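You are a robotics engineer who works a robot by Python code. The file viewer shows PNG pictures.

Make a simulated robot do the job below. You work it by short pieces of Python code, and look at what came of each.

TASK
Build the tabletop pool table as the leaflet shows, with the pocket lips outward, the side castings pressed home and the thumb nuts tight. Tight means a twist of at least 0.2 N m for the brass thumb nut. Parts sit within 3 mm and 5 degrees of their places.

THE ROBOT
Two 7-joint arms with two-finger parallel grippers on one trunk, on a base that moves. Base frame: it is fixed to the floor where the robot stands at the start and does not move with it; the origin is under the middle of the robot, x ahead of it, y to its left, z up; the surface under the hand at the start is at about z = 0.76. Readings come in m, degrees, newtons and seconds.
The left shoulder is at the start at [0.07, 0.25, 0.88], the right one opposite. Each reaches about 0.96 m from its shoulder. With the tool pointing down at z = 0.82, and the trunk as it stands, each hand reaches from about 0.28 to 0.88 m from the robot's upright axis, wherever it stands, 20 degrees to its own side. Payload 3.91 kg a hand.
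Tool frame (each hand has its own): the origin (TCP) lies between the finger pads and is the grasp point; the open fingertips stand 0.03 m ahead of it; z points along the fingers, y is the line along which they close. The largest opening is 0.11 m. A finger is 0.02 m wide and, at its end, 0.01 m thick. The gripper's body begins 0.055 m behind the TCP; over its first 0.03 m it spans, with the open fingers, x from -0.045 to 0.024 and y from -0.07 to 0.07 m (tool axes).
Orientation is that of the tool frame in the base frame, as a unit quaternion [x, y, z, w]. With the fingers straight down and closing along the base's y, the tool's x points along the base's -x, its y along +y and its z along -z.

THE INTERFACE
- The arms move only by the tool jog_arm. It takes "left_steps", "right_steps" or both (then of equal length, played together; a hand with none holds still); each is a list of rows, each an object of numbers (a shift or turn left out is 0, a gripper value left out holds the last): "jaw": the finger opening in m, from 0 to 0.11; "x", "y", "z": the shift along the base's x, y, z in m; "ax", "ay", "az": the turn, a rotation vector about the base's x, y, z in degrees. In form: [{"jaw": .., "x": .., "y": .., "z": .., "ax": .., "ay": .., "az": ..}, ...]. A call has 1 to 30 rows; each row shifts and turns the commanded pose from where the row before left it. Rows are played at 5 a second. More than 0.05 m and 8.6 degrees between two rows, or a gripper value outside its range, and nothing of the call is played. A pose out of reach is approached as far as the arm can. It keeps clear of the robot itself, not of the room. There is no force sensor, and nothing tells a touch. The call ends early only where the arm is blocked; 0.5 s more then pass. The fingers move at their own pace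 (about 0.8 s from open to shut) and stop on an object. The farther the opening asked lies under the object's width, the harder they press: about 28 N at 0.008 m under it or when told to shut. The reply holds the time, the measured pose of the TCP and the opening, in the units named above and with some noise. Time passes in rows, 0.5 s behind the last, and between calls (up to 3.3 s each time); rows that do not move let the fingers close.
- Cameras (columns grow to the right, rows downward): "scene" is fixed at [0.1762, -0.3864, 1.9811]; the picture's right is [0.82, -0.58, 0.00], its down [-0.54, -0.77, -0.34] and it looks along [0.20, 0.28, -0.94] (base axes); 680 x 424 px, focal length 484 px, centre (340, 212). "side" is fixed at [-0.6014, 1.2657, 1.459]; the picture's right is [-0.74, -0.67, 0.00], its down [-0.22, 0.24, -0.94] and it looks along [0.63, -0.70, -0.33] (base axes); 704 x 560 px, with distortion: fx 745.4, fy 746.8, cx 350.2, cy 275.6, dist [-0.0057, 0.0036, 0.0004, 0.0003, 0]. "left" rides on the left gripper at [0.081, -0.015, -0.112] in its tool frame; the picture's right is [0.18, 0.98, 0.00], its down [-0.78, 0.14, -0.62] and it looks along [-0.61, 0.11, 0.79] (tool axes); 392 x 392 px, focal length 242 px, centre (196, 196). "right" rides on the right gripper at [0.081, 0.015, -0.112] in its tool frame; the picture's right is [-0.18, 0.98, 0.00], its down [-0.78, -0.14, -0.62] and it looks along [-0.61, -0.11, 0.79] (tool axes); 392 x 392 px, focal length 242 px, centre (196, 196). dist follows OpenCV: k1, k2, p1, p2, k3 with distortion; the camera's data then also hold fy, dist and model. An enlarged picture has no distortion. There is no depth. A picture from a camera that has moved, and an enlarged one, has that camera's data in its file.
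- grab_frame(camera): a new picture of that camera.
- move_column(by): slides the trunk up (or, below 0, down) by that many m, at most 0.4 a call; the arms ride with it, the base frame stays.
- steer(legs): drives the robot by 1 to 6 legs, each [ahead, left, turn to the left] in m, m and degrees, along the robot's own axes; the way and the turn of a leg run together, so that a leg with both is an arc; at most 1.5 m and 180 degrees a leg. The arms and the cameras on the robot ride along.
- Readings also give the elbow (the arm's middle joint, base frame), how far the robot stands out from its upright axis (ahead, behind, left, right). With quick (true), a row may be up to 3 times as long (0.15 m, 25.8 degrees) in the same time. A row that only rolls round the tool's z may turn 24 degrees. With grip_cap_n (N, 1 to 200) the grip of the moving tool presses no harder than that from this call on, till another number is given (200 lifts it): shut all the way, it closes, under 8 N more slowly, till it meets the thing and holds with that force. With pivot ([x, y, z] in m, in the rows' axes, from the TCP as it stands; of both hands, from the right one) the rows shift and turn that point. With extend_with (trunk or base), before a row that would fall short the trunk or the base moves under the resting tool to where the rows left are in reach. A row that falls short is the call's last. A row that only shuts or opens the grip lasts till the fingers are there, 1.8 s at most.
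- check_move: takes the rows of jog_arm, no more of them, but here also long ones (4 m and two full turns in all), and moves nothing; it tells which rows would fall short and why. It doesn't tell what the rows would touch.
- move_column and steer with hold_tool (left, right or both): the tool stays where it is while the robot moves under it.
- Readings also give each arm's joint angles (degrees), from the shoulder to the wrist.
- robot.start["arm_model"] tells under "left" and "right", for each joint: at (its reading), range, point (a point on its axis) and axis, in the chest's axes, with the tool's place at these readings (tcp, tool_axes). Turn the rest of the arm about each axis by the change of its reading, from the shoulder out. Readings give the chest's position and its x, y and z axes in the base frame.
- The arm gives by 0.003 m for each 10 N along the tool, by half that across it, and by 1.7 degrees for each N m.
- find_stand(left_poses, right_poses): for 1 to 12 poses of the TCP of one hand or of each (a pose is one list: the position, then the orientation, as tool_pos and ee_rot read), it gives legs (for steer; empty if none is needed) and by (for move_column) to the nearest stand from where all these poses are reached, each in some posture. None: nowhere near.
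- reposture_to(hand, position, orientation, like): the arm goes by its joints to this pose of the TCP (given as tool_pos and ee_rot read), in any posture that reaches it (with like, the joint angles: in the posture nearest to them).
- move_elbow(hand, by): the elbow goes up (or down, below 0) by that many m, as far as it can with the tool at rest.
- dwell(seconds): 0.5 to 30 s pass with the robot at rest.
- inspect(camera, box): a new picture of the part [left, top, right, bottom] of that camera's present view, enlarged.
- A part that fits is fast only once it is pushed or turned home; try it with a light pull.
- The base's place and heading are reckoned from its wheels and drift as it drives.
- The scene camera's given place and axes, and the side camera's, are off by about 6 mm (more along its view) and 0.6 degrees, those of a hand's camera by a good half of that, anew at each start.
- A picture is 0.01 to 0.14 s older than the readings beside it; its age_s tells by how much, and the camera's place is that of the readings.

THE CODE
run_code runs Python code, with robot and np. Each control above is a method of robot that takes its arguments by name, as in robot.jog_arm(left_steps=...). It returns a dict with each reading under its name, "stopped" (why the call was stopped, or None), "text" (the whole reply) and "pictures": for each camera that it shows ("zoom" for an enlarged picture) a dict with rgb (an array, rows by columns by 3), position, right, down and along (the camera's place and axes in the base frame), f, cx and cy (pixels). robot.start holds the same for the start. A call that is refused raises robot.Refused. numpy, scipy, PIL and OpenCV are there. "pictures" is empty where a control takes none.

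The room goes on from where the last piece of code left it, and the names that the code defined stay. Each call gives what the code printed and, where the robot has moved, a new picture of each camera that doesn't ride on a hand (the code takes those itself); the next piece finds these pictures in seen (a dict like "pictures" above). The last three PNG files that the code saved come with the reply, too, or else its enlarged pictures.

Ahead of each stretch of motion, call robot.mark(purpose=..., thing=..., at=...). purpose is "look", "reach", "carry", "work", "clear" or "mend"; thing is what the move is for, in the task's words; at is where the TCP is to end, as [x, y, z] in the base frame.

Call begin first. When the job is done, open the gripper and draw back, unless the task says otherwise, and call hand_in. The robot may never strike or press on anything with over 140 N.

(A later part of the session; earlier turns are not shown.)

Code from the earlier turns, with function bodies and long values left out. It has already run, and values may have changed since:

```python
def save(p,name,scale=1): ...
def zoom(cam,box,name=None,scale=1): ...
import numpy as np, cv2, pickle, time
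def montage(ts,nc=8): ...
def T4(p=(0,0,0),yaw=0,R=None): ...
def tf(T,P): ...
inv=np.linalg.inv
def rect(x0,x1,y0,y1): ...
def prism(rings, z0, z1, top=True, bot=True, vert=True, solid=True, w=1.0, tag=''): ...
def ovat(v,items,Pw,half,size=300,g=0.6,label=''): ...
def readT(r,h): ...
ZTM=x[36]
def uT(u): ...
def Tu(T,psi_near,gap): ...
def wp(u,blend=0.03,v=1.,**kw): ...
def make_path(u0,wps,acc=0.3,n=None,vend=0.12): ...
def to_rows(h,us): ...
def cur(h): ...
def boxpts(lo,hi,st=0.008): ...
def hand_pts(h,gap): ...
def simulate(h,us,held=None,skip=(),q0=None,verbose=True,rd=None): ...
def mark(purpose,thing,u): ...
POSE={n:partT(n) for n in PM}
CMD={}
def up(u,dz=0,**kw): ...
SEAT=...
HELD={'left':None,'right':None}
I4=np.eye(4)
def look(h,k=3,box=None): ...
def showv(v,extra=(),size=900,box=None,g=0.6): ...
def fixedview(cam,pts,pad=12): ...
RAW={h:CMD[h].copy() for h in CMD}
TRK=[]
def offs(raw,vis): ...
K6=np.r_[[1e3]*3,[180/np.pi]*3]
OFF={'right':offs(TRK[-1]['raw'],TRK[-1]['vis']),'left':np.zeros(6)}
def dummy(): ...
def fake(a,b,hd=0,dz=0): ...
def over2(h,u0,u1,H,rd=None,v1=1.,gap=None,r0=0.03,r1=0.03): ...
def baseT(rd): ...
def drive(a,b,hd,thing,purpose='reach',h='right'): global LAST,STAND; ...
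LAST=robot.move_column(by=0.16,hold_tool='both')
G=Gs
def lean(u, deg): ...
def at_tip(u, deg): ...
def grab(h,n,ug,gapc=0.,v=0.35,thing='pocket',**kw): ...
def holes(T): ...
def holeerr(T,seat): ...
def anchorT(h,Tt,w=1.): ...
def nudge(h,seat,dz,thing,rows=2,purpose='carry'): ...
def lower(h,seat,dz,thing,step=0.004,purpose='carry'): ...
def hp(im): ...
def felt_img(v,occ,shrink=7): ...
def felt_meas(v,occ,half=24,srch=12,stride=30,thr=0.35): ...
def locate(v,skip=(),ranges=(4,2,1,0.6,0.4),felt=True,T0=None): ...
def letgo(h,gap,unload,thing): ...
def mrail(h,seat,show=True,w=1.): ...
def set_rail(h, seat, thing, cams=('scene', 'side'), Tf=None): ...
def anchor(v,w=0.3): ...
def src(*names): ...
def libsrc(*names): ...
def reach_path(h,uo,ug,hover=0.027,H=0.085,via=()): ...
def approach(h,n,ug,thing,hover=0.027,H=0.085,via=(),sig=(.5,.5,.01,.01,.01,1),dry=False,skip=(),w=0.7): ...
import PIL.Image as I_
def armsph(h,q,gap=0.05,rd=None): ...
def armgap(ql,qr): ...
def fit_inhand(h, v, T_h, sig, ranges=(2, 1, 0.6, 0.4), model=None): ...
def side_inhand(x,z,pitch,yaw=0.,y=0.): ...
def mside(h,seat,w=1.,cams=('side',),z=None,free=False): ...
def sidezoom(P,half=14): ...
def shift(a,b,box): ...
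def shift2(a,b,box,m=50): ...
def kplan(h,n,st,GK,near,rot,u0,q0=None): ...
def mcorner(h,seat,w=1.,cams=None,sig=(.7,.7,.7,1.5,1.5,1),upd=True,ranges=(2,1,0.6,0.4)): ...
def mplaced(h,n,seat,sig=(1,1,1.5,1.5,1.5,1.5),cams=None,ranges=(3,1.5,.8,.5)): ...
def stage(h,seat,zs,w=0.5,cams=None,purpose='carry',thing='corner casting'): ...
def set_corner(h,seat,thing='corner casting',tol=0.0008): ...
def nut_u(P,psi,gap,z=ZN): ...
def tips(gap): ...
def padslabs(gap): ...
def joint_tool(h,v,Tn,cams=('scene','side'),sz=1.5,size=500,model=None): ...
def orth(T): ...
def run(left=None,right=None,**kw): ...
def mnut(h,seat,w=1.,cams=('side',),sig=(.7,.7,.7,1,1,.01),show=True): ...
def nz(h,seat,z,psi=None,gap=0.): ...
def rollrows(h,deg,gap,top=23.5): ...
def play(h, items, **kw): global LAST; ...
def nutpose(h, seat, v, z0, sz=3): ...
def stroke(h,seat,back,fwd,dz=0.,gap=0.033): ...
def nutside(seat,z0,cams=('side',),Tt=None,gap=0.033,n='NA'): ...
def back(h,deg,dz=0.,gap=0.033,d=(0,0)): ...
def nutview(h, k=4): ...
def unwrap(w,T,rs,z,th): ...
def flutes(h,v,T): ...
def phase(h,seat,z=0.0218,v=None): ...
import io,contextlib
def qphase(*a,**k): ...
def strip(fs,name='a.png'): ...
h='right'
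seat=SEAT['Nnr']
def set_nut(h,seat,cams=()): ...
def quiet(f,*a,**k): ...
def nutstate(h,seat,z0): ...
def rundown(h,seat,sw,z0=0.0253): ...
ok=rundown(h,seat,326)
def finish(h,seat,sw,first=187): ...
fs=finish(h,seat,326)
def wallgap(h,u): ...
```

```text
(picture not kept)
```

```python
h='right'; B0=tf(G,baseT(LAST)[:3,3]); print(B0)
Fa,Fb=-0.41,0.18; dF=np.array([Fa,Fb])-B0[:2]; rd=fake(Fa,Fb,0)
u0=cur(h); uo=up(u0,gap=0.040); urw=np.array([0.12,-0.17,0.105,-290,0,0,0.036])
pr=make_path(uo,[wp(uo,0.025,0.7,z=0.10),wp(urw)]); Q1,_=simulate(h,np.r_[[uo],pr],skip=['NC'])
ua=urw.copy(); ua[:2]+=dF
for t in (0.5,1): uu=urw.copy(); uu[:2]+=dF*t; simulate(h,np.array([uu,uu]),q0=Q1[-1],rd=fake(*(B0[:2]+dF*t),0))
for ps,ln in ((-360,17),(-353,19)):
    ug=at_tip(nut_u(POSE['ND'],ps,0.036),ln); uh=up(ug,0.025)
    p=make_path(ua,[wp(uh,0.03,x=uh[0]-0.05,z=0.07),wp(uh,0.005),wp(ug)]); Q2,_=simulate(h,p,q0=Q1[-1],rd=rd,skip=['ND']); print(wallgap(h,ug),ug.round(3))
ut=at_tip(np.array([.137,-.237,0.0585,-353,0,0,.023]),19); p=make_path(ug,[wp(ug,0.03,x=ug[0]-0.04,z=0.09),wp(ut,0.02,z=0.09),wp(ut)]); Q3,_=simulate(h,p,q0=Q2[-1],rd=rd,skip=['ND'])
us=np.array([.137,-.237,0.0555,-353,0,0,.033]); sw=np.r_[make_path(ut,[wp(us)]),[up(us,psi=ps) for ps in np.arange(-353,-15,12.)]]; Q4,E4=simulate(h,sw,q0=Q3[-1],rd=rd,skip=['ND']); print(E4.min(0),E4.max(0))
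ul=cur('left'); ul[:2]+=dF; print(ul)
for ln in (0,5):
    ug=at_tip(nut_u(POSE['NB'],0,0.036),ln); p=make_path(ul,[wp(ug,0.03,x=ug[0]-0.02,z=0.05),wp(ug,dz=0.02),wp(ug)]); Q5,_=simulate('left',p,q0=LAST['left_joint angles'],rd=rd,skip=['NB'])
us=np.array([.137,.237,0.0555,90,0,0,.033]); sw=np.r_[make_path(ug,over2('left',ug,us,0.09,rd)),[up(us,psi=ps) for ps in np.arange(90,-240,-12.)]]; Q6,_=simulate('left',sw,q0=Q5[-1],rd=rd,skip=['NB']); print(Q6[:,6].max())
dummy()
```

```text
[-0.4978  0.3214 -0.8296]
right 14 rows; ikerr 0.0000 q_end [ 115.   61. -114.   83.  -78.   90.  129.] margin [44. 43. 33. 25. 73.  8. 43.] elbow [-0.236 -0.272  0.291]
   close: ['finger-KC_0 4@0.0', 'finger-KC_1 4@0.0', 'finger-stud-1-1 6@0.0']
right 2 rows; ikerr 0.0000 q_end [ 115.   61. -114.   83.  -78.   90.  129.] margin [55. 84. 33. 61. 86. 25. 43.] elbow [-0.192 -0.342  0.291]
   close: []
right 2 rows; ikerr 0.0000 q_end [ 115.   61. -114.   83.  -78.   90.  129.] margin [55. 84. 33. 61. 86. 25. 43.] elbow [-0.149 -0.413  0.291]
   close: []
right 15 rows; ikerr 0.0143 q_end [ 104.   40. -145.   46.  -45.   51.  171.] margin [46. 63.  0. 44. 84. 26.  0.] elbow [-0.032 -0.319  0.272]
   close: ['finger-table 0@14.5', 'body-wall 20@13.5']
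[29, 20, 47] [   0.366   -0.381   -0.038 -360.       0.     -17.       0.036]
right 14 rows; ikerr 0.0000 q_end [ 101.   44. -132.   47.  -55.   53.  165.] margin [55. 67. 11. 45. 85. 26.  0.] elbow [-0.047 -0.34   0.252]
   close: ['finger-table 0@13.5', 'body-wall 16@12.5']
[25, 16, 51] [   0.365   -0.382   -0.038 -353.       2.316  -18.858    0.036]
right 13 rows; ikerr 0.1207 q_end [ 137.   69. -147.   98.  -64.   58.  172.] margin [ 30.  68.   0.  46. 100.  53.   0.] elbow [-0.226 -0.442  0.308]
   close: ['finger-KD_0 4@12.5', 'finger-KD_1 4@12.5', 'body-wall 19@0.0']
right 34 rows; ikerr 0.1196 q_end [ 123.   65. -127.  104.  -78.   81. -129.] margin [34. 78.  0. 40. 86. 34.  0.] elbow [-0.177 -0.426  0.301]
   close: ['finger-KD_0 4@2.0', 'finger-KD_1 4@1.0']
[-0.2168 -0.4373  0.3005] [-0.1485 -0.3928  0.3605]
[  0.2078   0.3186   0.1    -10.       0.       0.       0.042 ]
left 9 rows; ikerr 0.0000 q_end [  93.   19. -107.   56.  101.  -78.   36.] margin [ 63.  42.  40.  54.  59.  29. 124.] elbow [0.045 0.541 0.224]
   close: ['finger-table 3@8.5', 'wrist-wall 7@8.5', 'fore-wall 11@8.5', 'body-wall 17@8.5', 'cam-wall 22@8.5']
left 9 rows; ikerr 0.0000 q_end [  94.   22. -107.   62.   97.  -74.   40.] margin [ 63.  45.  40.  53.  60.  30. 124.] elbow [0.039 0.558 0.229]
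   close: ['finger-table 2@8.5', 'body-wall 25@8.5', 'fore-wall 29@8.5']
left 45 rows; ikerr 0.0000 q_end [  97.   27.  -93.  102.   96.  -88. -159.] margin [57. 45. 36. 42. 55. 27.  9.] elbow [0.025 0.59  0.254]
   close: ['finger-KA_0 4@16.5', 'finger-KA_1 4@19.0', 'body-wall 25@0.0', 'fore-wall 29@0.0']
162.63722770372144
at 394 s; pictures: z.png
```

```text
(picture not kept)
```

```python
HELD[h]=None; mark('clear','thumb nut',urw); s=run(right=np.r_[[uo],pr])
print(tf(G,LAST['right_elbow']))
if not s:
    drive(Fa,Fb,0,'thumb nut',purpose='reach',h='right')
    for hh in ('right','left'):
        v=look(hh); locate(v,ranges=(8,4,2,1,.5)); print(v['sdp'][:3]*1000); VW=globals().setdefault('VW',{}); VW[hh]=v; save(showv(v,size=500),hh+'.png')
    print(cur('right'),cur('left'))
```

```text
t=397.7 right read-cmd mm [ 1.1 -1.  -1. ] deg [-0.09  0.55  0.42] gap 36.4 q [115.4, 61.7, -113.7, 82.6, -77.8, 90.6, 128.7] elbow [-0.24  -0.272  0.29 ] chest z 1.037
[-0.2403 -0.272   0.2899]
None stand [-0.4115  0.1846 -0.8296] 0.30053544498893403 t 399.2
r164 vis-cmd [-0.94 -5.25  1.95] [-0.26 -0.16  0.7 ] sd [0.23 0.14 0.09] {'bed': (131, 0.1), 'RD': (43, 0.45), 'RE': (64, 0.18), 'KD': (237, 0.13), 'ND': (83, 0.2), 'PF': (77, 0.38), 'felt': (9, 0.39, 0.97)}
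[0.2312 0.1442 0.0947]
l165 vis-cmd [ 3.53 -4.42  1.06] [-0.26  0.41  0.22] sd [0.23 0.27 0.25] {'bed': (34, 0.25), 'KA': (100, 0.11), 'NB': (84, 0.22), 'PD': (28, 0.21)}
[0.2343 0.2722 0.2466]
[   0.2106   -0.3014    0.105  -289.4989    0.43     -0.0352    0.036 ] [ 0.205   0.3286  0.1    -9.5007 -0.6319  0.3068  0.042 ]
at 399 s; pictures: scene, side, right.png, left.png
```

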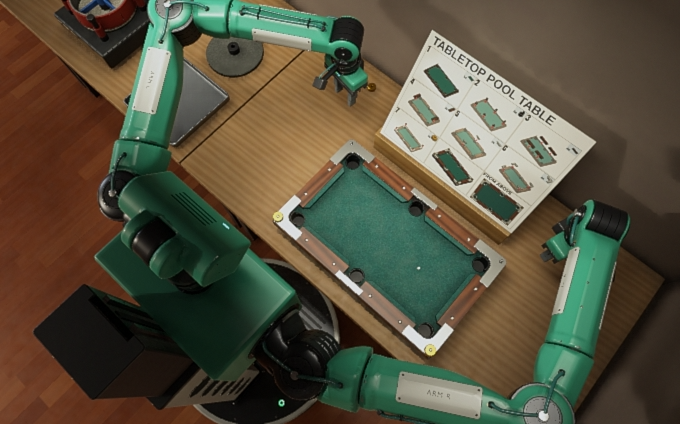

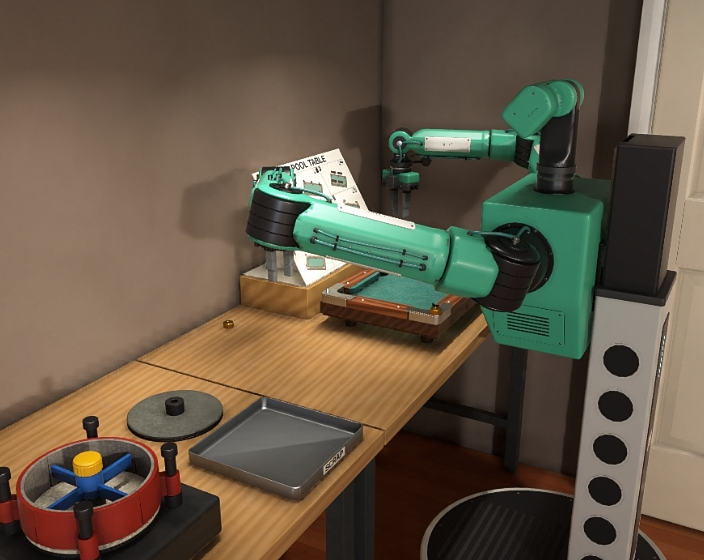

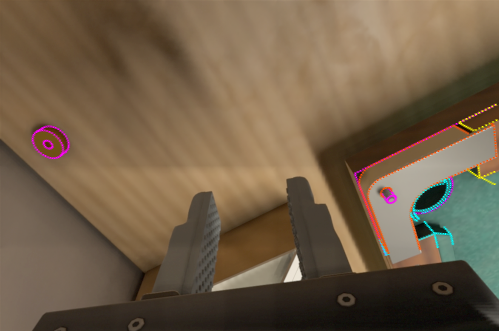

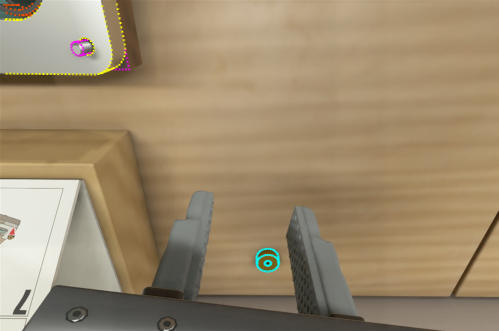

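```python
for hh in VW: anchor(VW[hh],1.0)
def hitz(v,px,z):
    d=v['R']@np.array([(px[0]-v['cx'])/v['f'],(px[1]-v['cy'])/v['f'],1.]); return v['pos']+d*(z-v['pos'][2])/d[2]
ts=[]
for hh,b0 in (('right',-0.38),('left',0.344)):
    v=VW[hh]; ln=[prism([rect(413,413.01,b0*1000-120,b0*1000+120)],ZTM*1000-.01,ZTM*1000,bot=False,vert=False,solid=False)]
    ts.append(ovat(v,[(ln,I4,())],np.array([0.395,b0,ZTM]),0.06,500,g=0.7))
save(montage(ts,2),'a.png')
h='left'; ugB=at_tip(nut_u(POSE['NB'],0,0.038),6); ugB[2]+=0.0007; uh=up(ugB,0.02)
p=make_path(cur(h),[wp(uh,0.03,x=uh[0]-0.015,z=0.045),wp(uh,0.005,0.45,dz=0.012),wp(uh,0,0.3)],vend=0.08); simulate(h,np.r_[p,[ugB]],skip=['NB']); print(ugB)
```

```text
offset now [-1.67  0.9   4.77  0.03  0.39 -0.34] w 1.0
 offset now [ 2.16 -0.54  2.33  0.05  0.27 -0.08] w 1.0
left 10 rows; ikerr 0.0000 q_end [  94.   21. -107.   63.   97.  -73.   41.] margin [ 62.  44.  40.  53.  59.  29. 124.] elbow [0.038 0.562 0.228]
   close: ['finger-table 3@9.5', 'fore-wall 33@9.5']
[ 0.348   0.3439 -0.0364  0.     -0.     -6.      0.038 ]
at 399 s; pictures: a.png
```

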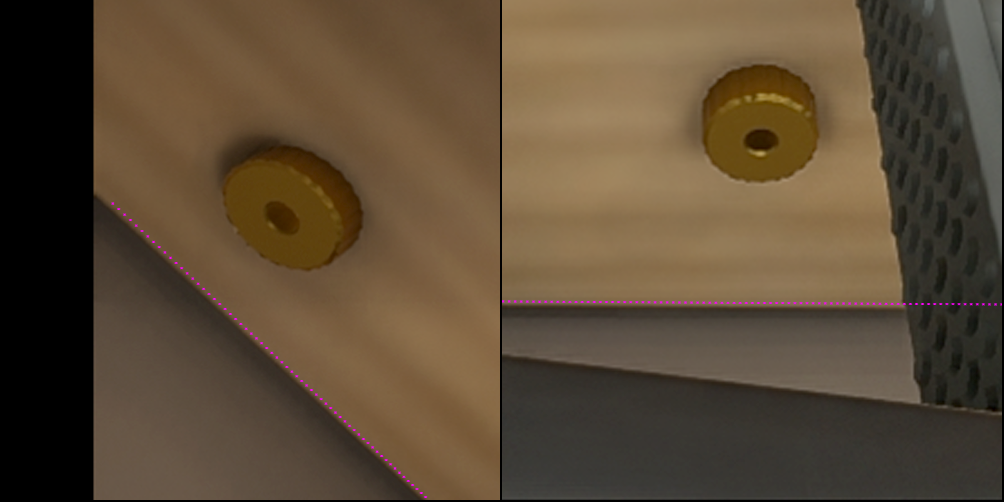

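```python
mark('reach','thumb nut',ugB); s=run(left=p)
v=look(h); Tt=locate(v); print((offs(RAW[h],Tt)*K6).round(2),(OFF[h]*K6).round(2),v['sdp'][:3]*1000)
vs=[fixedview(c,tf(POSE['NB'],boxpts([-.02,-.02,-.005],[.02,.02,.018],0.05)),1) for c in ('side',)]
for w_ in vs: w_['mask'][:]=True
Tj=joint_tool(h,v,POSE['NB'],cams=('side',)); print('in tool',(inv(Tj)@POSE['NB'])[:3,3]*1000,(offs(RAW[h],Tj)*K6).round(2)); print('want',(inv(uT(uh))@POSE['NB'])[:3,3]*1000)
```

```text
t=401.4 left read-cmd mm [ 0.7 -1.8 -1.2] deg [0.14 0.13 0.09] gap 38.3 q [95.6, 21.9, -106.6, 64.3, 97.1, -74.7, 41.7] elbow [0.038 0.567 0.237] chest z 1.038
l166 vis-cmd [ 0.74 -2.39 -0.1 ] [0.02 0.14 0.15] sd [0.38 0.17 0.69] {'NB': (84, 0.18)}
[ 2.9  -2.92  2.23  0.15  0.43 -0.05] [ 2.16 -0.54  2.33  0.05  0.27 -0.08] [0.3789 0.169  0.6921]
tool shift [-0.26 -0.1   0.27] sd [0.08 0.05 0.15] [(160, 160, 0.18), (279, 221, 0.35)]
in tool [ 3.4832  2.3507 53.8686] [ 2.64 -3.02  2.5   0.15  0.43 -0.05]
want [ 3.1254  0.     53.7362]
at 401 s; pictures: scene, side, a.png
```

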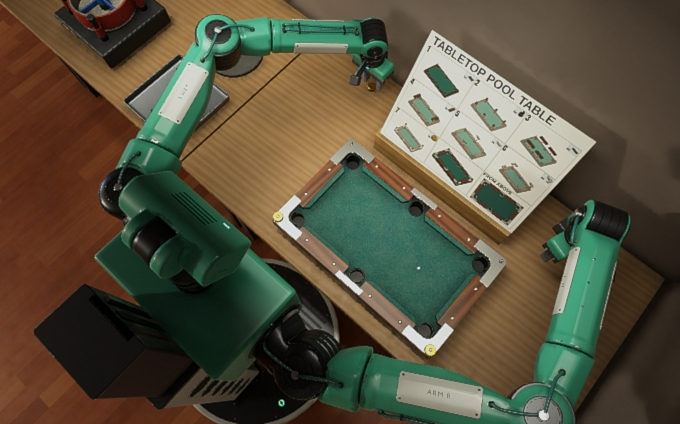

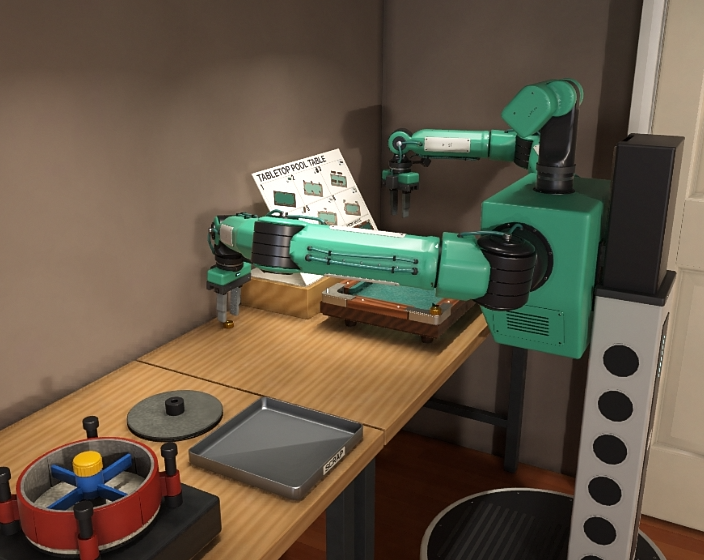

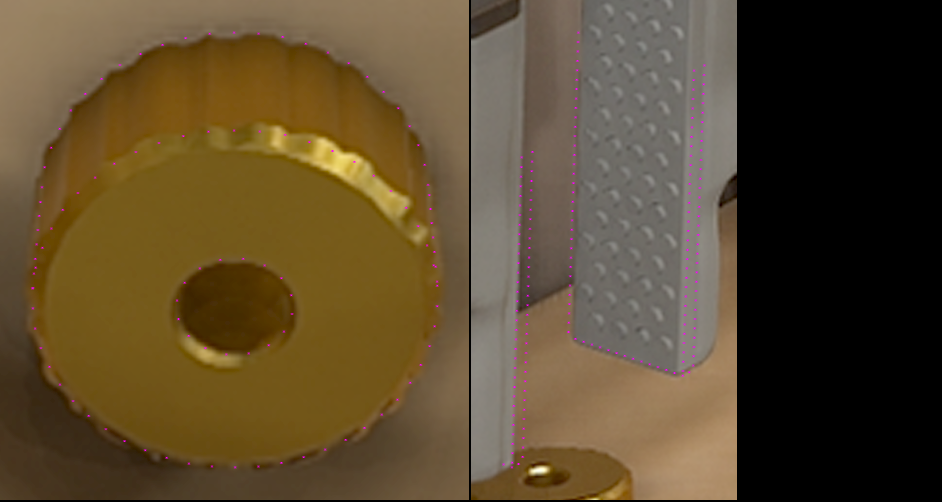

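```python
anchorT(h,Tj,1.0); POSE['NB']=T4(POSE['NB'][:3,3])
s=grab(h,'NB',ugB,gapc=0.,thing='thumb nut'); print((HELD[h][1][:3,3]*1000).round(2))
v=look(h); Tt=locate(v); Th,it=fit_inhand(h,v,HELD[h][1],(.7,.7,.4,.1,.1,.01)); Tnom=HELD[h][1].copy(); Tnom[0,3]=Th[0,3]; Tnom[2,3]=Th[2,3]; HELD[h]=('NB',Tnom)
def nz(h,seat,z,psi=None,gap=0.):
    psi=cur(h)[3] if psi is None else psi; Th=HELD[h][1]; y0=Tu(inv(Th),0,0)[3]
    return Tu(T4([seat[0,3],seat[1,3],z],psi-y0)@inv(Th),psi,gap)
seat=SEAT['Nfl']; ut=nz(h,seat,0.0365,88); print(ut)
u0=cur(h); p=make_path(u0,[wp(u0,0.015,0.6,dz=0.02),wp(u0,0.04,x=u0[0]-0.04,z=0.07),wp(ut,0.02,z=0.098),wp(ut,0.005,0.45,dz=0.012),wp(ut,0,0.22)],vend=0.06); Q_,EL=simulate(h,p,held=HELD[h])
r=robot.check_move(left_steps=to_rows(h,p)[0]); print(r['text'][:300])
if 0.022<LAST['left_finger_gap']<0.025 and 'every row' in r['text'] and Q_[-1,6]<167:
    mark('carry','thumb nut',nz(h,seat,0.0215,88)); s=run(left=p)
    if not s: v,Tp=mnut(h,seat)
```

```text
offset now [ 2.64 -3.02  2.5   0.15  0.43 -0.05]
t=402.8 left read-cmd mm [ 1.2  0.1 -0.1] deg [ 0.14 -0.35 -0.09] gap 23.1 q [93.9, 22.3, -106.5, 64.5, 95.9, -73.0, 41.8] elbow [0.04  0.569 0.227] chest z 1.038
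[ 1.03  0.   33.85]
l167 vis-cmd [0.14 0.35 0.21] [ 0.05 -0.29 -0.07] sd [2. 2. 2.] {}
 fit NB shift [ 0.05  0.2  -0.12 -0.   -0.01 -0.  ] sd [0.23 0.08 0.3  0.1  0.1  0.01] [(106, 103, 0.16)]
 in hand mm [ 1.    0.2  33.97] tilt [-5.97  0.  ] yaw -180.00
[ 0.1369  0.2344  0.0704 88.      5.9963 -0.2094  0.    ]
left 18 rows; ikerr 0.0000 q_end [ 112.   21. -110.  100.  107.  -81.  162.] margin [56. 44. 37. 44. 56. 31. 10.] elbow [0.017 0.554 0.346]
   close: ['held-table 3@0.0', 'held-stud11 4@17.5', 'finger-table 6@0.0', 'fore-wall 33@0.0']
every row is in reach
t=406.8 left read-cmd mm [ 0.2  0.1 -1.5] deg [-0.31  0.38  0.15] gap 23.1 q [112.5, 20.3, -110.0, 100.4, 107.2, -81.3, 162.0] elbow [0.012 0.556 0.348] chest z 1.037
l168 vis-cmd [ 0.68 -0.03 -1.55] [-0.11  0.27  0.21] sd [0.08 0.06 0.14] {'bed': (96, 0.08), 'RA': (164, 0.09), 'RC': (57, 0.19), 'KA': (201, 0.14), 'PD': (125, 0.22), 'felt': (23, 0.07, 0.91)}
 fit NB shift [ 0.22  0.2  -0.27  0.33 -0.75 -0.  ] sd [0.31 0.14 0.38 0.63 0.52 0.01] [(105, 103, 0.12)]
 in hand mm [ 0.8   0.2  34.26] tilt [-5.24 -0.33] yaw -180.00
 nut nominal [ 0.55  0.13 34.96] fitted [ 0.36  0.36 34.7 ] tilt [ 0.22 -0.27]
 offset now [ 3.32 -3.05  0.95 -0.15  0.39 -0.14] w 1.0
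at 407 s; pictures: scene, side, a.png
```

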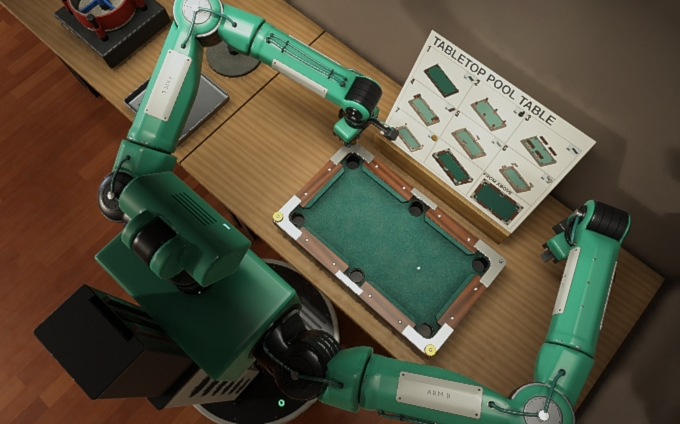

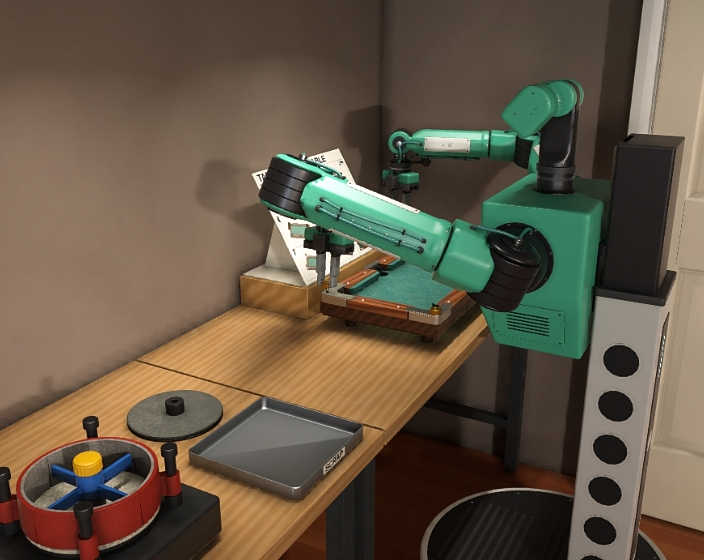

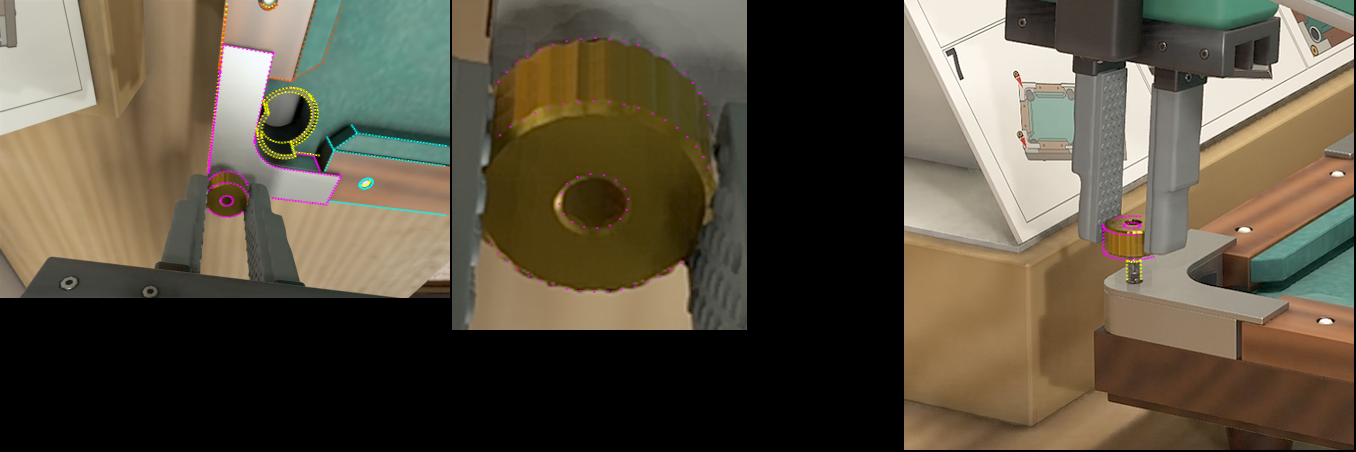

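```python
def drop_nut(h,seat,zend=0.0235,cams=()):
    mark('carry','thumb nut',nz(h,seat,0.0215))
    s=run(**{h:np.array([nz(h,seat,z) for z in (0.0338,0.0325,0.031,0.029,0.0275)])}); v,Tp=mnut(h,seat,w=0,cams=cams)
    if s or Tp[2,3]>0.030: print('NOT ENTERED'); return False
    anchor(v,0.7)
    s=run(**{h:np.array([nz(h,seat,z) for z in (0.026,0.0247,zend)])}); v,Tp=mnut(h,seat,w=0,cams=cams)
    return (not s) and 0.0245<Tp[2,3]<0.0268
ok=drop_nut(h,seat,cams=('side',)); print(ok)
T,_,_=nutside(seat,0.0253,Tt=G@CMD[h],gap=0.023,n='NB'); print('side z',T[2,3]*1000)
```

```text
t=408.1 left read-cmd mm [-0.1 -0.9  1.8] deg [-0.2   0.17 -0.14] gap 23.1 q [112.5, 20.2, -111.0, 100.8, 106.8, -80.0, 162.3] elbow [0.014 0.554 0.345] chest z 1.037
l169 vis-cmd [0.28 0.07 1.32] [ 0.04  0.09 -0.19] sd [0.07 0.06 0.15] {'bed': (90, 0.14), 'RA': (162, 0.09), 'RC': (56, 0.17), 'KA': (195, 0.1), 'PD': (120, 0.19), 'felt': (21, 0.05, 0.93)}
 fit NB shift [ 0.26  0.23 -0.32  0.58 -0.57 -0.  ] sd [0.32 0.14 0.39 0.67 0.53 0.01] [(105, 101, 0.11)]
 in hand mm [ 0.77  0.23 34.31] tilt [-5.42 -0.58] yaw -180.00
 nut nominal [ 0.39  0.12 28.83] fitted [ 0.17  0.39 28.51] tilt [-0.2  -0.09]
 offset now [ 3.59 -2.98  2.27 -0.05  0.19 -0.11] w 0.7
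t=408.9 left read-cmd mm [-0.1 -0.   1.2] deg [-0.23  0.31 -0.33] gap 23.1 q [112.2, 20.2, -111.2, 100.9, 106.4, -79.7, 162.5] elbow [0.015 0.555 0.346] chest z 1.037
l170 vis-cmd [0.37 0.33 1.29] [-0.02  0.18 -0.29] sd [0.07 0.05 0.14] {'bed': (92, 0.13), 'RA': (153, 0.09), 'RC': (46, 0.13), 'KA': (193, 0.08), 'PD': (124, 0.19), 'felt': (20, 0.07, 0.92)}
 fit NB shift [ 0.36  0.18 -0.25  0.45 -0.49  0.  ] sd [0.32 0.15 0.39 0.69 0.52 0.01] [(105, 100, 0.14)]
 in hand mm [ 0.67  0.18 34.25] tilt [-5.5  -0.45] yaw -180.00
 nut nominal [ 0.54  0.44 24.8 ] fitted [ 0.37  0.8  24.56] tilt [-0.28 -0.18]
True
 fit NB shift [0.31 0.19 0.33 0.   0.   0.  ] sd [0.23 0.35 0.17 0.01 0.01 0.01] [(97, 96, 0.21)]
side z 25.625478700803928
at 409 s; pictures: scene, side, a.png
```

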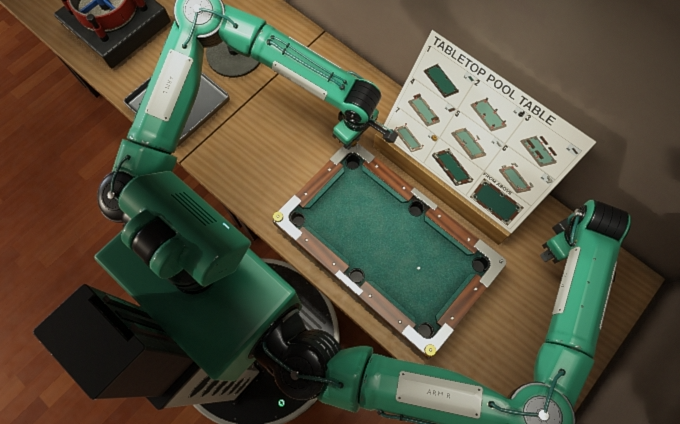

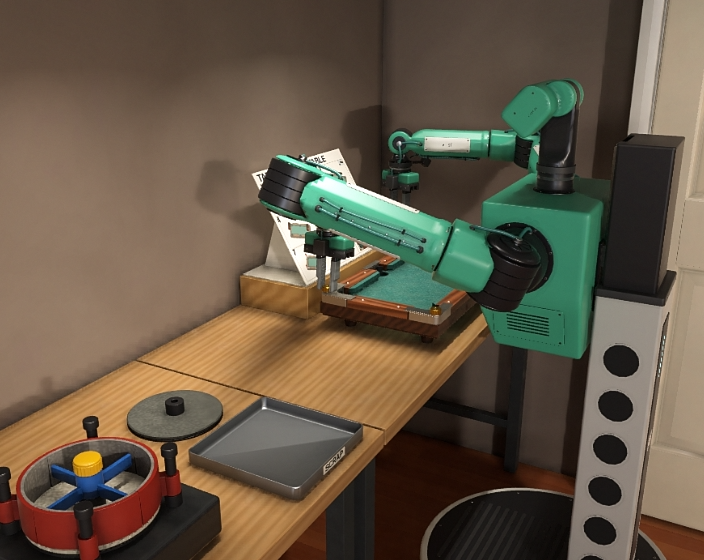

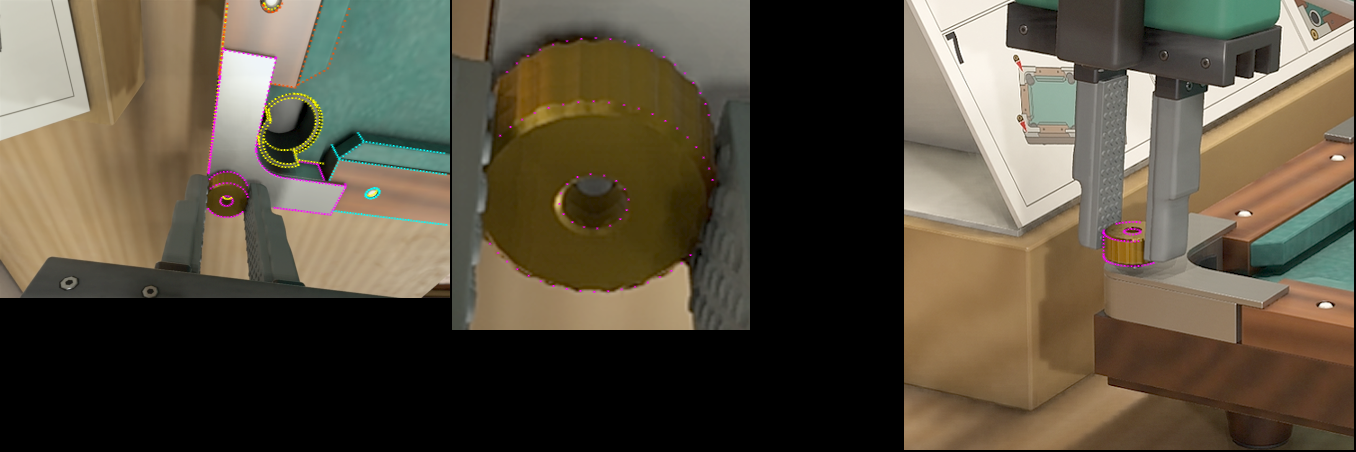

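```python
def upright(h,seat,psi,zn=0.0253,rows=2):
    n=HELD[h][0]; u0=up(cur(h),gap=0.033); HELD[h]=(n,T4([0,0,0.0333],R=np.diag([1,-1,-1.]))); u1=nz(h,seat,zn,psi,0.033)
    us=np.r_[[u0],[u0+(u1-u0)*(i+1)/rows for i in range(rows)]]; mark('reach','thumb nut',u1); return us
us=upright(h,seat,89); simulate(h,us,skip=['NB']); s=run(left=us)
v,T,it=nutstate(h,seat,0.0253); anchor(v,0.8)
T,_,_=nutside(seat,0.0253,Tt=v['Tt'],n='NB'); print('side',((T[:3,3]-[*seat[:2,3],0])*1000).round(2))
ok=False
if abs(T[2,3]-0.0254)<0.0008:
    u1=nz(h,seat,0.0253,None,0.033); mark('work','thumb nut',nz(h,seat,0.0215)); s=run(left=np.array([u1,up(u1,gap=0.),up(u1,-0.0022,gap=0.)]))
    print([l for l in LAST['text'].split('\n') if 'allow' in l])
    ok=rundown(h,seat,326)
print(ok)
```

```text
left 3 rows; ikerr 0.0000 q_end [ 111.   24. -110.  102.  107.  -76.  162.] margin [58. 43. 36. 42. 57. 35. 10.] elbow [0.013 0.575 0.335]
   close: ['finger-KA_0 5@0.0', 'finger-KA_1 5@0.0', 'finger-stud11 5@0.0']
t=410.1 left read-cmd mm [-0.3  0.7 -0.3] deg [-0.11  0.   -0.01] gap 33.0 q [110.9, 23.9, -109.5, 102.6, 106.4, -75.9, 162.4] elbow [0.011 0.581 0.336] chest z 1.037
   nut z 24.92 hand z 58.86 in hand [ 0.5  -0.28 33.94] hand xy [0.11 0.47]
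 offset now [ 3.62 -2.54  2.13 -0.04  0.13 -0.08] w 0.8
 fit NB shift [0.28 0.17 0.11 0.   0.   0.  ] sd [0.23 0.35 0.17 0.01 0.01 0.01] [(119, 118, 0.22)]
side [ 0.28  0.17 25.41]
t=411.2 left read-cmd mm [0.  0.7 2.1] deg [-0.08 -0.04 -0.33] gap 23.1 q [110.9, 23.8, -109.5, 102.5, 106.4, -75.9, 162.5] elbow [0.009 0.579 0.335] chest z 1.036
["left joints allow a turn about the tool's z of: [330.0, -10.0]"]
   nut z 24.74 hand z 59.08 in hand [ 0.21  0.19 34.33] hand xy [0.34 0.29]
t=414.6 left psi -236.9 read-cmd mm [-0.6 -0.1  1.2] deg [ 0.06 -0.04 -0.26] gap 23.1 q [97.2, 26.2, -92.3, 102.6, 96.1, -89.3, -160.8] elbow [0.024 0.593 0.25 ] [': [10.0, -360.0]']
   nut z 23.97 hand z 58.32 in hand [ 0.02  0.2  34.35] hand xy [0.12 0.16]
t=418.4 left psi 89.1 read-cmd mm [ 0.5 -0.4  0. ] deg [ 0.25 -0.14  0.17] gap 32.8 q [110.5, 23.8, -109.4, 102.3, 106.4, -75.8, 162.5] elbow [0.013 0.576 0.331] [': [330.0, -10.0]']
   nut z 23.95 hand z 56.19 in hand [-0.59  0.74 32.24] hand xy [ 1.15 -0.54]
t=422.3 left psi -236.9 read-cmd mm [-0.7  1.4 -0.8] deg [-0.31 -0.2  -0.29] gap 22.7 q [96.6, 26.4, -92.1, 102.8, 95.4, -89.1, -161.0] elbow [0.024 0.595 0.251] [': [10.0, -360.0]']
t=426.4 left psi 89.1 read-cmd mm [-0.7  0.  -0.1] deg [-0.08 -0.12  0.33] gap 33.2 q [109.9, 24.0, -108.8, 102.5, 105.9, -76.2, 162.7] elbow [0.009 0.579 0.329] [': [330.0, -10.0]']
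   nut z 23.35 hand z 55.39 in hand [-0.68 -0.99 32.04] hand xy [-0.33 -0.77]
t=430.3 left psi -236.9 read-cmd mm [-0.  -0.9 -1.1] deg [-0.2  -0.38 -0.16] gap 23.3 q [96.3, 26.4, -92.2, 102.8, 95.2, -88.8, -160.9] elbow [0.022 0.595 0.246] [': [10.0, -360.0]']
t=434.4 left psi 89.1 read-cmd mm [-2.  -0.4 -1.3] deg [ 0.08 -0.25 -0.06] gap 33.1 q [109.5, 24.3, -108.4, 102.8, 105.3, -76.2, 163.0] elbow [0.014 0.58  0.328] [': [330.0, -10.0]']
   nut z 22.39 hand z 54.16 in hand [ 0.13 -1.12 31.77] hand xy [-0.69  0.3 ]
t=438.3 left psi -236.9 read-cmd mm [-0.2 -0.4 -1.4] deg [-0.45  0.03 -0.17] gap 23.3 q [96.2, 26.3, -91.8, 102.7, 95.3, -89.5, -161.2] elbow [0.024 0.595 0.244] [': [10.0, -360.0]']
   nut z 21.28 hand z 53.63 in hand [-0.37  0.12 32.34] hand xy [ 0.39 -0.09]
True
at 438 s; pictures: scene, side, a.png
```

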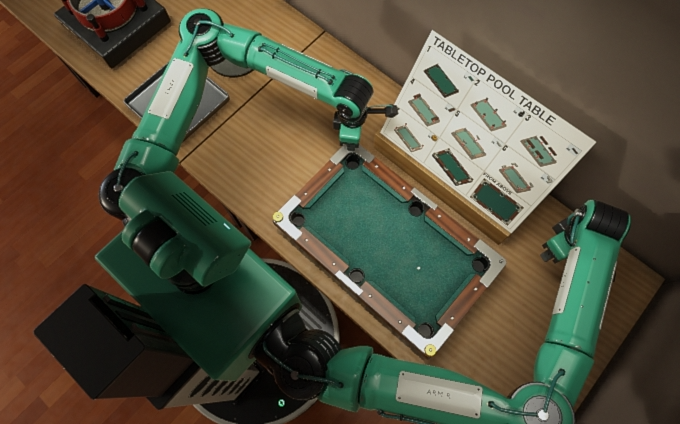

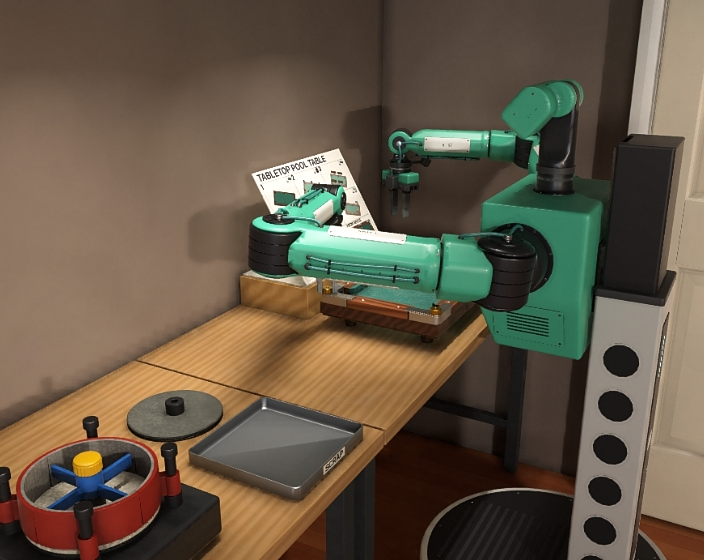

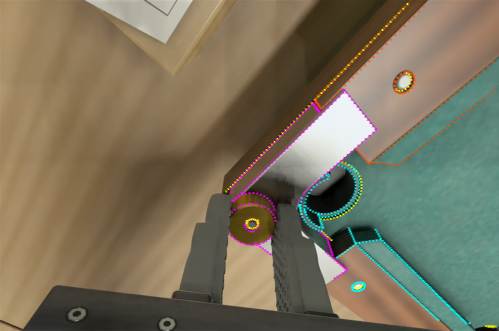

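```python
BF=[316,280,340,300]
mark('work','thumb nut',nz(h,seat,0.0215)); s=back(h,300)
fs=[qphase(h,seat)]; T,_,_=nutside(seat,0.0217,Tt=G@CMD[h],n='NB'); print('side',((T[:3,3]-[*seat[:2,3],0])*1000).round(2))
s=play(h,[dict(jaw=0.)]+rollrows(h,205,0.)); fs.append(qphase(h,seat)); k0=zoom('side',BF)['rgb']
play(h,[dict(roll=7.5,jaw=0.)]); fs.append(qphase(h,seat)); k1=zoom('side',BF)['rgb']; strip(fs); I_.fromarray(np.hstack([k0,k1])).save('b.png')
```

```text
t=442.1 left psi 63.1 read-cmd mm [ 0.7  0.5 -1.1] deg [-0.06 -0.26 -0.  ] gap 33.1 q [108.0, 24.6, -106.3, 102.5, 104.3, -78.1, 137.2] elbow [0.015 0.584 0.316] [': [310.0, -60.0]']
   >>> hand psi 63.1 flute phase [(np.float64(8.4), np.float64(0.71)), (np.float64(4.8), np.float64(0.37))] nut z 22.08 gap 0.0331
 fit NB shift [ 0.16  0.09  0.2   0.    0.   -0.  ] sd [0.23 0.35 0.19 0.01 0.01 0.01] [(80, 79, 0.25)]
side [ 0.16  0.09 21.9 ]
t=444.9 left psi -141.9 read-cmd mm [ 0.4  0.5 -0.9] deg [ 0.18  0.   -0.01] gap 23.2 q [98.3, 26.0, -94.9, 102.5, 96.8, -87.3, -65.8] elbow [0.022 0.591 0.265] [' [100.0, -240.0]']
   >>> hand psi -141.6 flute phase [(np.float64(9.3), np.float64(0.59)), (np.float64(7.7), np.float64(0.63))] nut z 21.13 gap 0.0232
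t=445.4 left psi -149.4 read-cmd mm [ 0.3  0.6 -1. ] deg [-0.32  0.07 -0.46] gap 22.8 q [97.9, 26.2, -94.4, 102.8, 96.1, -87.5, -73.5] elbow [0.024 0.593 0.258] [': [90.0, -250.0]']
   >>> hand psi -149.4 flute phase [(np.float64(9.4), np.float64(0.38)), (np.float64(7.3), np.float64(0.62))] nut z 21.25 gap 0.0228
at 445 s; pictures: scene, side, a.png, b.png
```

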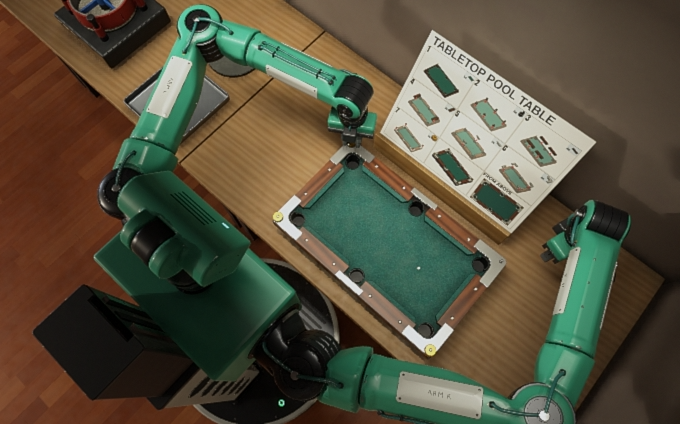

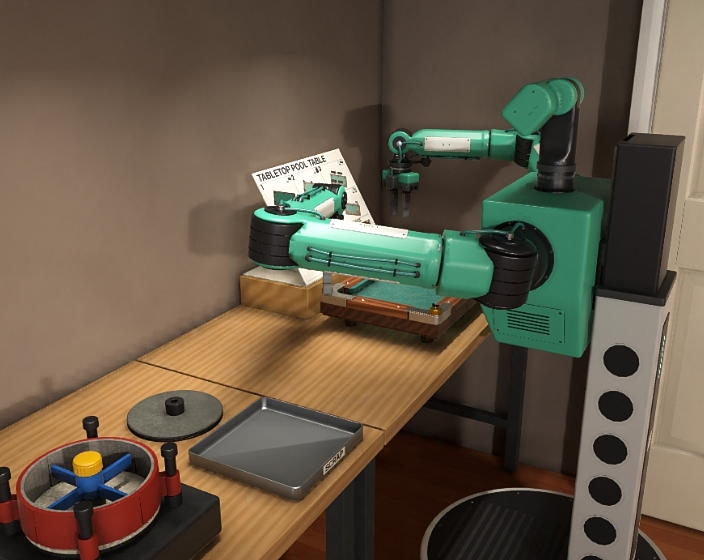

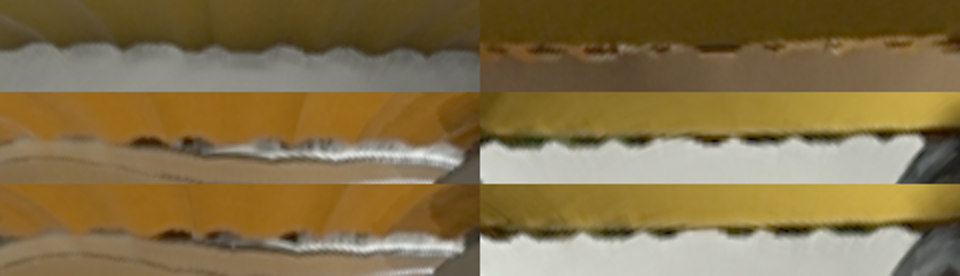

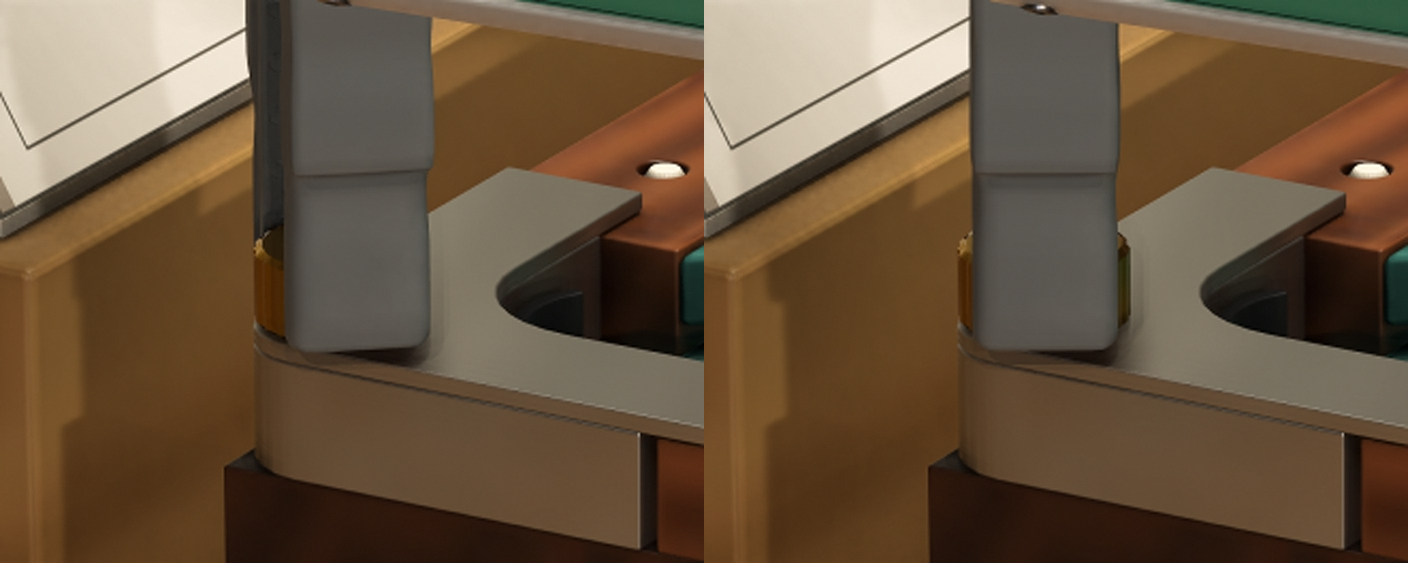

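```python
play(h,[dict(roll=22.,jaw=0.)]); fs.append(qphase(h,seat))
d_=[(fs[-1]['ph'][i][0]-fs[-2]['ph'][i][0]+7.5)%15-7.5 for i in (0,1)]; print(d_)
if min(abs(x) for x in d_)<2.5:
    POSE['NB']=T4([seat[0,3],seat[1,3],0.0213]); HELD[h]=None
    u0=cur(h); uo=up(u0,gap=0.042); ulw=np.array([-0.02,0.56,0.13,-70,0,0,0.07])
    pl=make_path(uo,[wp(uo,0.025,0.7,z=0.10),wp(ulw)]); simulate(h,np.r_[[uo],pl],skip=['NB'])
    mark('clear','thumb nut',ulw); s=run(left=np.r_[[uo],pl])
    h='right'; POSE['ND']=T4(POSE['ND'][:3,3])
    for ps,ln in ((-348,21),(-351,20)):
        ugD=at_tip(nut_u(POSE['ND'],ps,0.036),ln); ugD[2]+=0.0028; uh=up(ugD,0.02)
        via=lean(np.array([0.30,-0.375,0.065,-328,0,0,0.036]),16)
        p=make_path(cur(h),[wp(via,0.04),wp(uh,0.01,0.45,dz=0.015,x=uh[0]-0.006),wp(uh,0,0.3)],vend=0.08); Q_,EL=simulate(h,np.r_[p,[ugD]],skip=['ND']); print(ugD.round(4),wallgap(h,ugD),Q_[:,6].max().round(),Q_[:,2].min().round())
        r=robot.check_move(right_steps=to_rows(h,np.r_[p,[ugD]])[0]); print(r['text'][:300])
```

```text
t=446.0 left psi -171.4 read-cmd mm [-1.1  0.1 -1.1] deg [-0.08  0.22 -0.25] gap 23.2 q [98.3, 26.1, -94.3, 102.7, 96.6, -87.9, -95.2] elbow [0.026 0.59  0.258] [': [70.0, -270.0]']
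   >>> hand psi -171.3 flute phase [(np.float64(7.9), np.float64(0.42)), (np.float64(6.3), np.float64(0.64))] nut z 21.38 gap 0.0232
[np.float64(-1.5), np.float64(-1.0)]
left 17 rows; ikerr 0.0000 q_end [ 114.   81.  -95.  130.  105. -102.  -20.] margin [56. 49. 52. 14. 59. 13. 76.] elbow [-0.266  0.825  0.238]
   close: ['finger-KA_1 3@0.5', 'finger-KA_0 3@0.0', 'finger-stud11 7@0.0']
t=450.8 left read-cmd mm [ 1.5  0.2 -2.4] deg [-0.17  0.08  0.07] gap 68.9 q [110.5, 81.4, -91.8, 130.5, 104.4, -102.2, -19.6] elbow [-0.266  0.826  0.235] chest z 1.040
right 15 rows; ikerr 0.0000 q_end [  93.   49. -111.   47.  -69.   57.  162.] margin [55. 72. 33. 45. 86. 25.  9.] elbow [-0.062 -0.354  0.217]
   close: ['finger-table 3@14.5', 'body-wall 15@13.5']
[   0.3646   -0.3829   -0.0358 -348.        4.3661  -20.5411    0.036 ] [23, 15, 56] 163.0 -114.0
every row is in reach
right 16 rows; ikerr 0.0000 q_end [  93.   48. -112.   47.  -70.   58.  166.] margin [55. 71. 33. 45. 86. 25.  5.] elbow [-0.06  -0.351  0.219]
   close: ['finger-table 3@15.5', 'body-wall 16@14.5']
[   0.3649   -0.3824   -0.0356 -351.        3.1287  -19.7538    0.036 ] [24, 16, 54] 167.0 -114.0
every row is in reach
at 451 s; pictures: scene, side, 2782_zoom.png, 2783_zoom.png, 2784_zoom.png
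```

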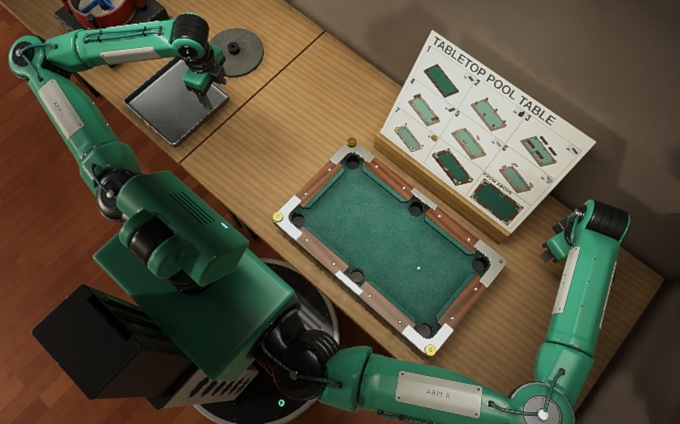

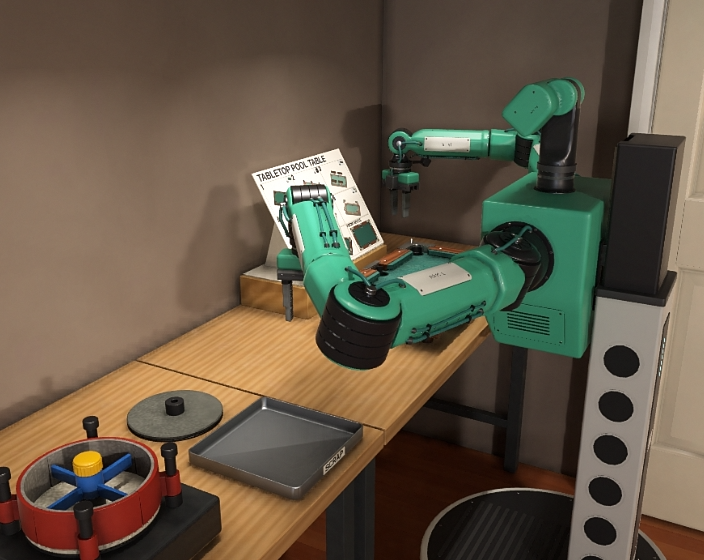

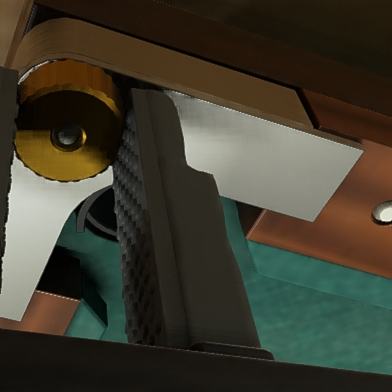

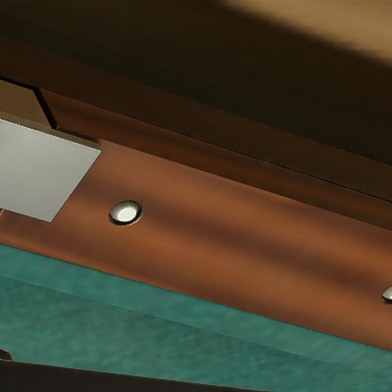

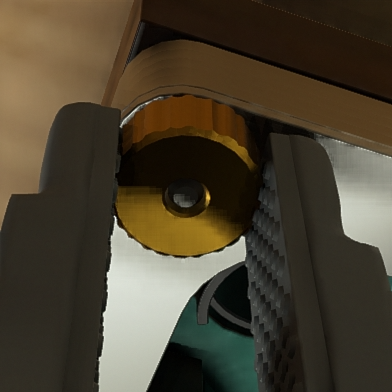

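```python
ugD=at_tip(nut_u(POSE['ND'],-348,0.036),21); ugD[2]+=0.002; uh=up(ugD,0.02)
p=make_path(cur(h),[wp(via,0.04),wp(uh,0.01,0.45,dz=0.015,x=uh[0]-0.006),wp(uh,0,0.3)],vend=0.08)
mark('reach','thumb nut',ugD); s=run(right=p)
v=look(h); Tt=locate(v); print((offs(RAW[h],Tt)*K6).round(2),(OFF[h]*K6).round(2),v['sdp'][:3]*1000)
print('in tool',(inv(Tt)@POSE['ND'])[:3,3]*1000,'want',(inv(uT(uh))@POSE['ND'])[:3,3]*1000)
print('reading-based',(offs(RAW[h],G@readT(LAST,h))*K6).round(2),'at anchor',(offs(TRK[-1]['raw'],G@readT(TRK[-1]['rd'],TRK[-1]['h']))*K6).round(2),TRK[-1]['k'])
save(showv(v,size=600),'a.png'); save(zoom('scene',[555,205,625,275]),'b.png')
```

```text
t=454.1 right read-cmd mm [-1.4 -2.1 -1.4] deg [-0.41 -0.05 -0.28] gap 36.4 q [94.2, 50.3, -109.4, 49.0, -71.0, 59.1, 163.1] elbow [-0.07  -0.361  0.224] chest z 1.040
r182 vis-cmd [ 0.51 -1.89 -2.77] [-0.35 -0.11 -0.25] sd [0.31 0.15 0.66] {'ND': (81, 0.14)}
[-1.16 -0.99  1.99  0.46 -0.03 -0.53] [-1.67  0.9   4.77  0.03  0.39 -0.34] [0.3132 0.1471 0.6633]
in tool [10.4956  2.0321 50.4537] want [11.1811  0.     53.1277]
reading-based [-3.09 -1.18  3.37  0.54 -0.05 -0.58] at anchor [ 3.24 -2.27  1.58 -0.09  0.22 -0.26] l171
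at 454 s; pictures: scene, side, a.png, b.png
```

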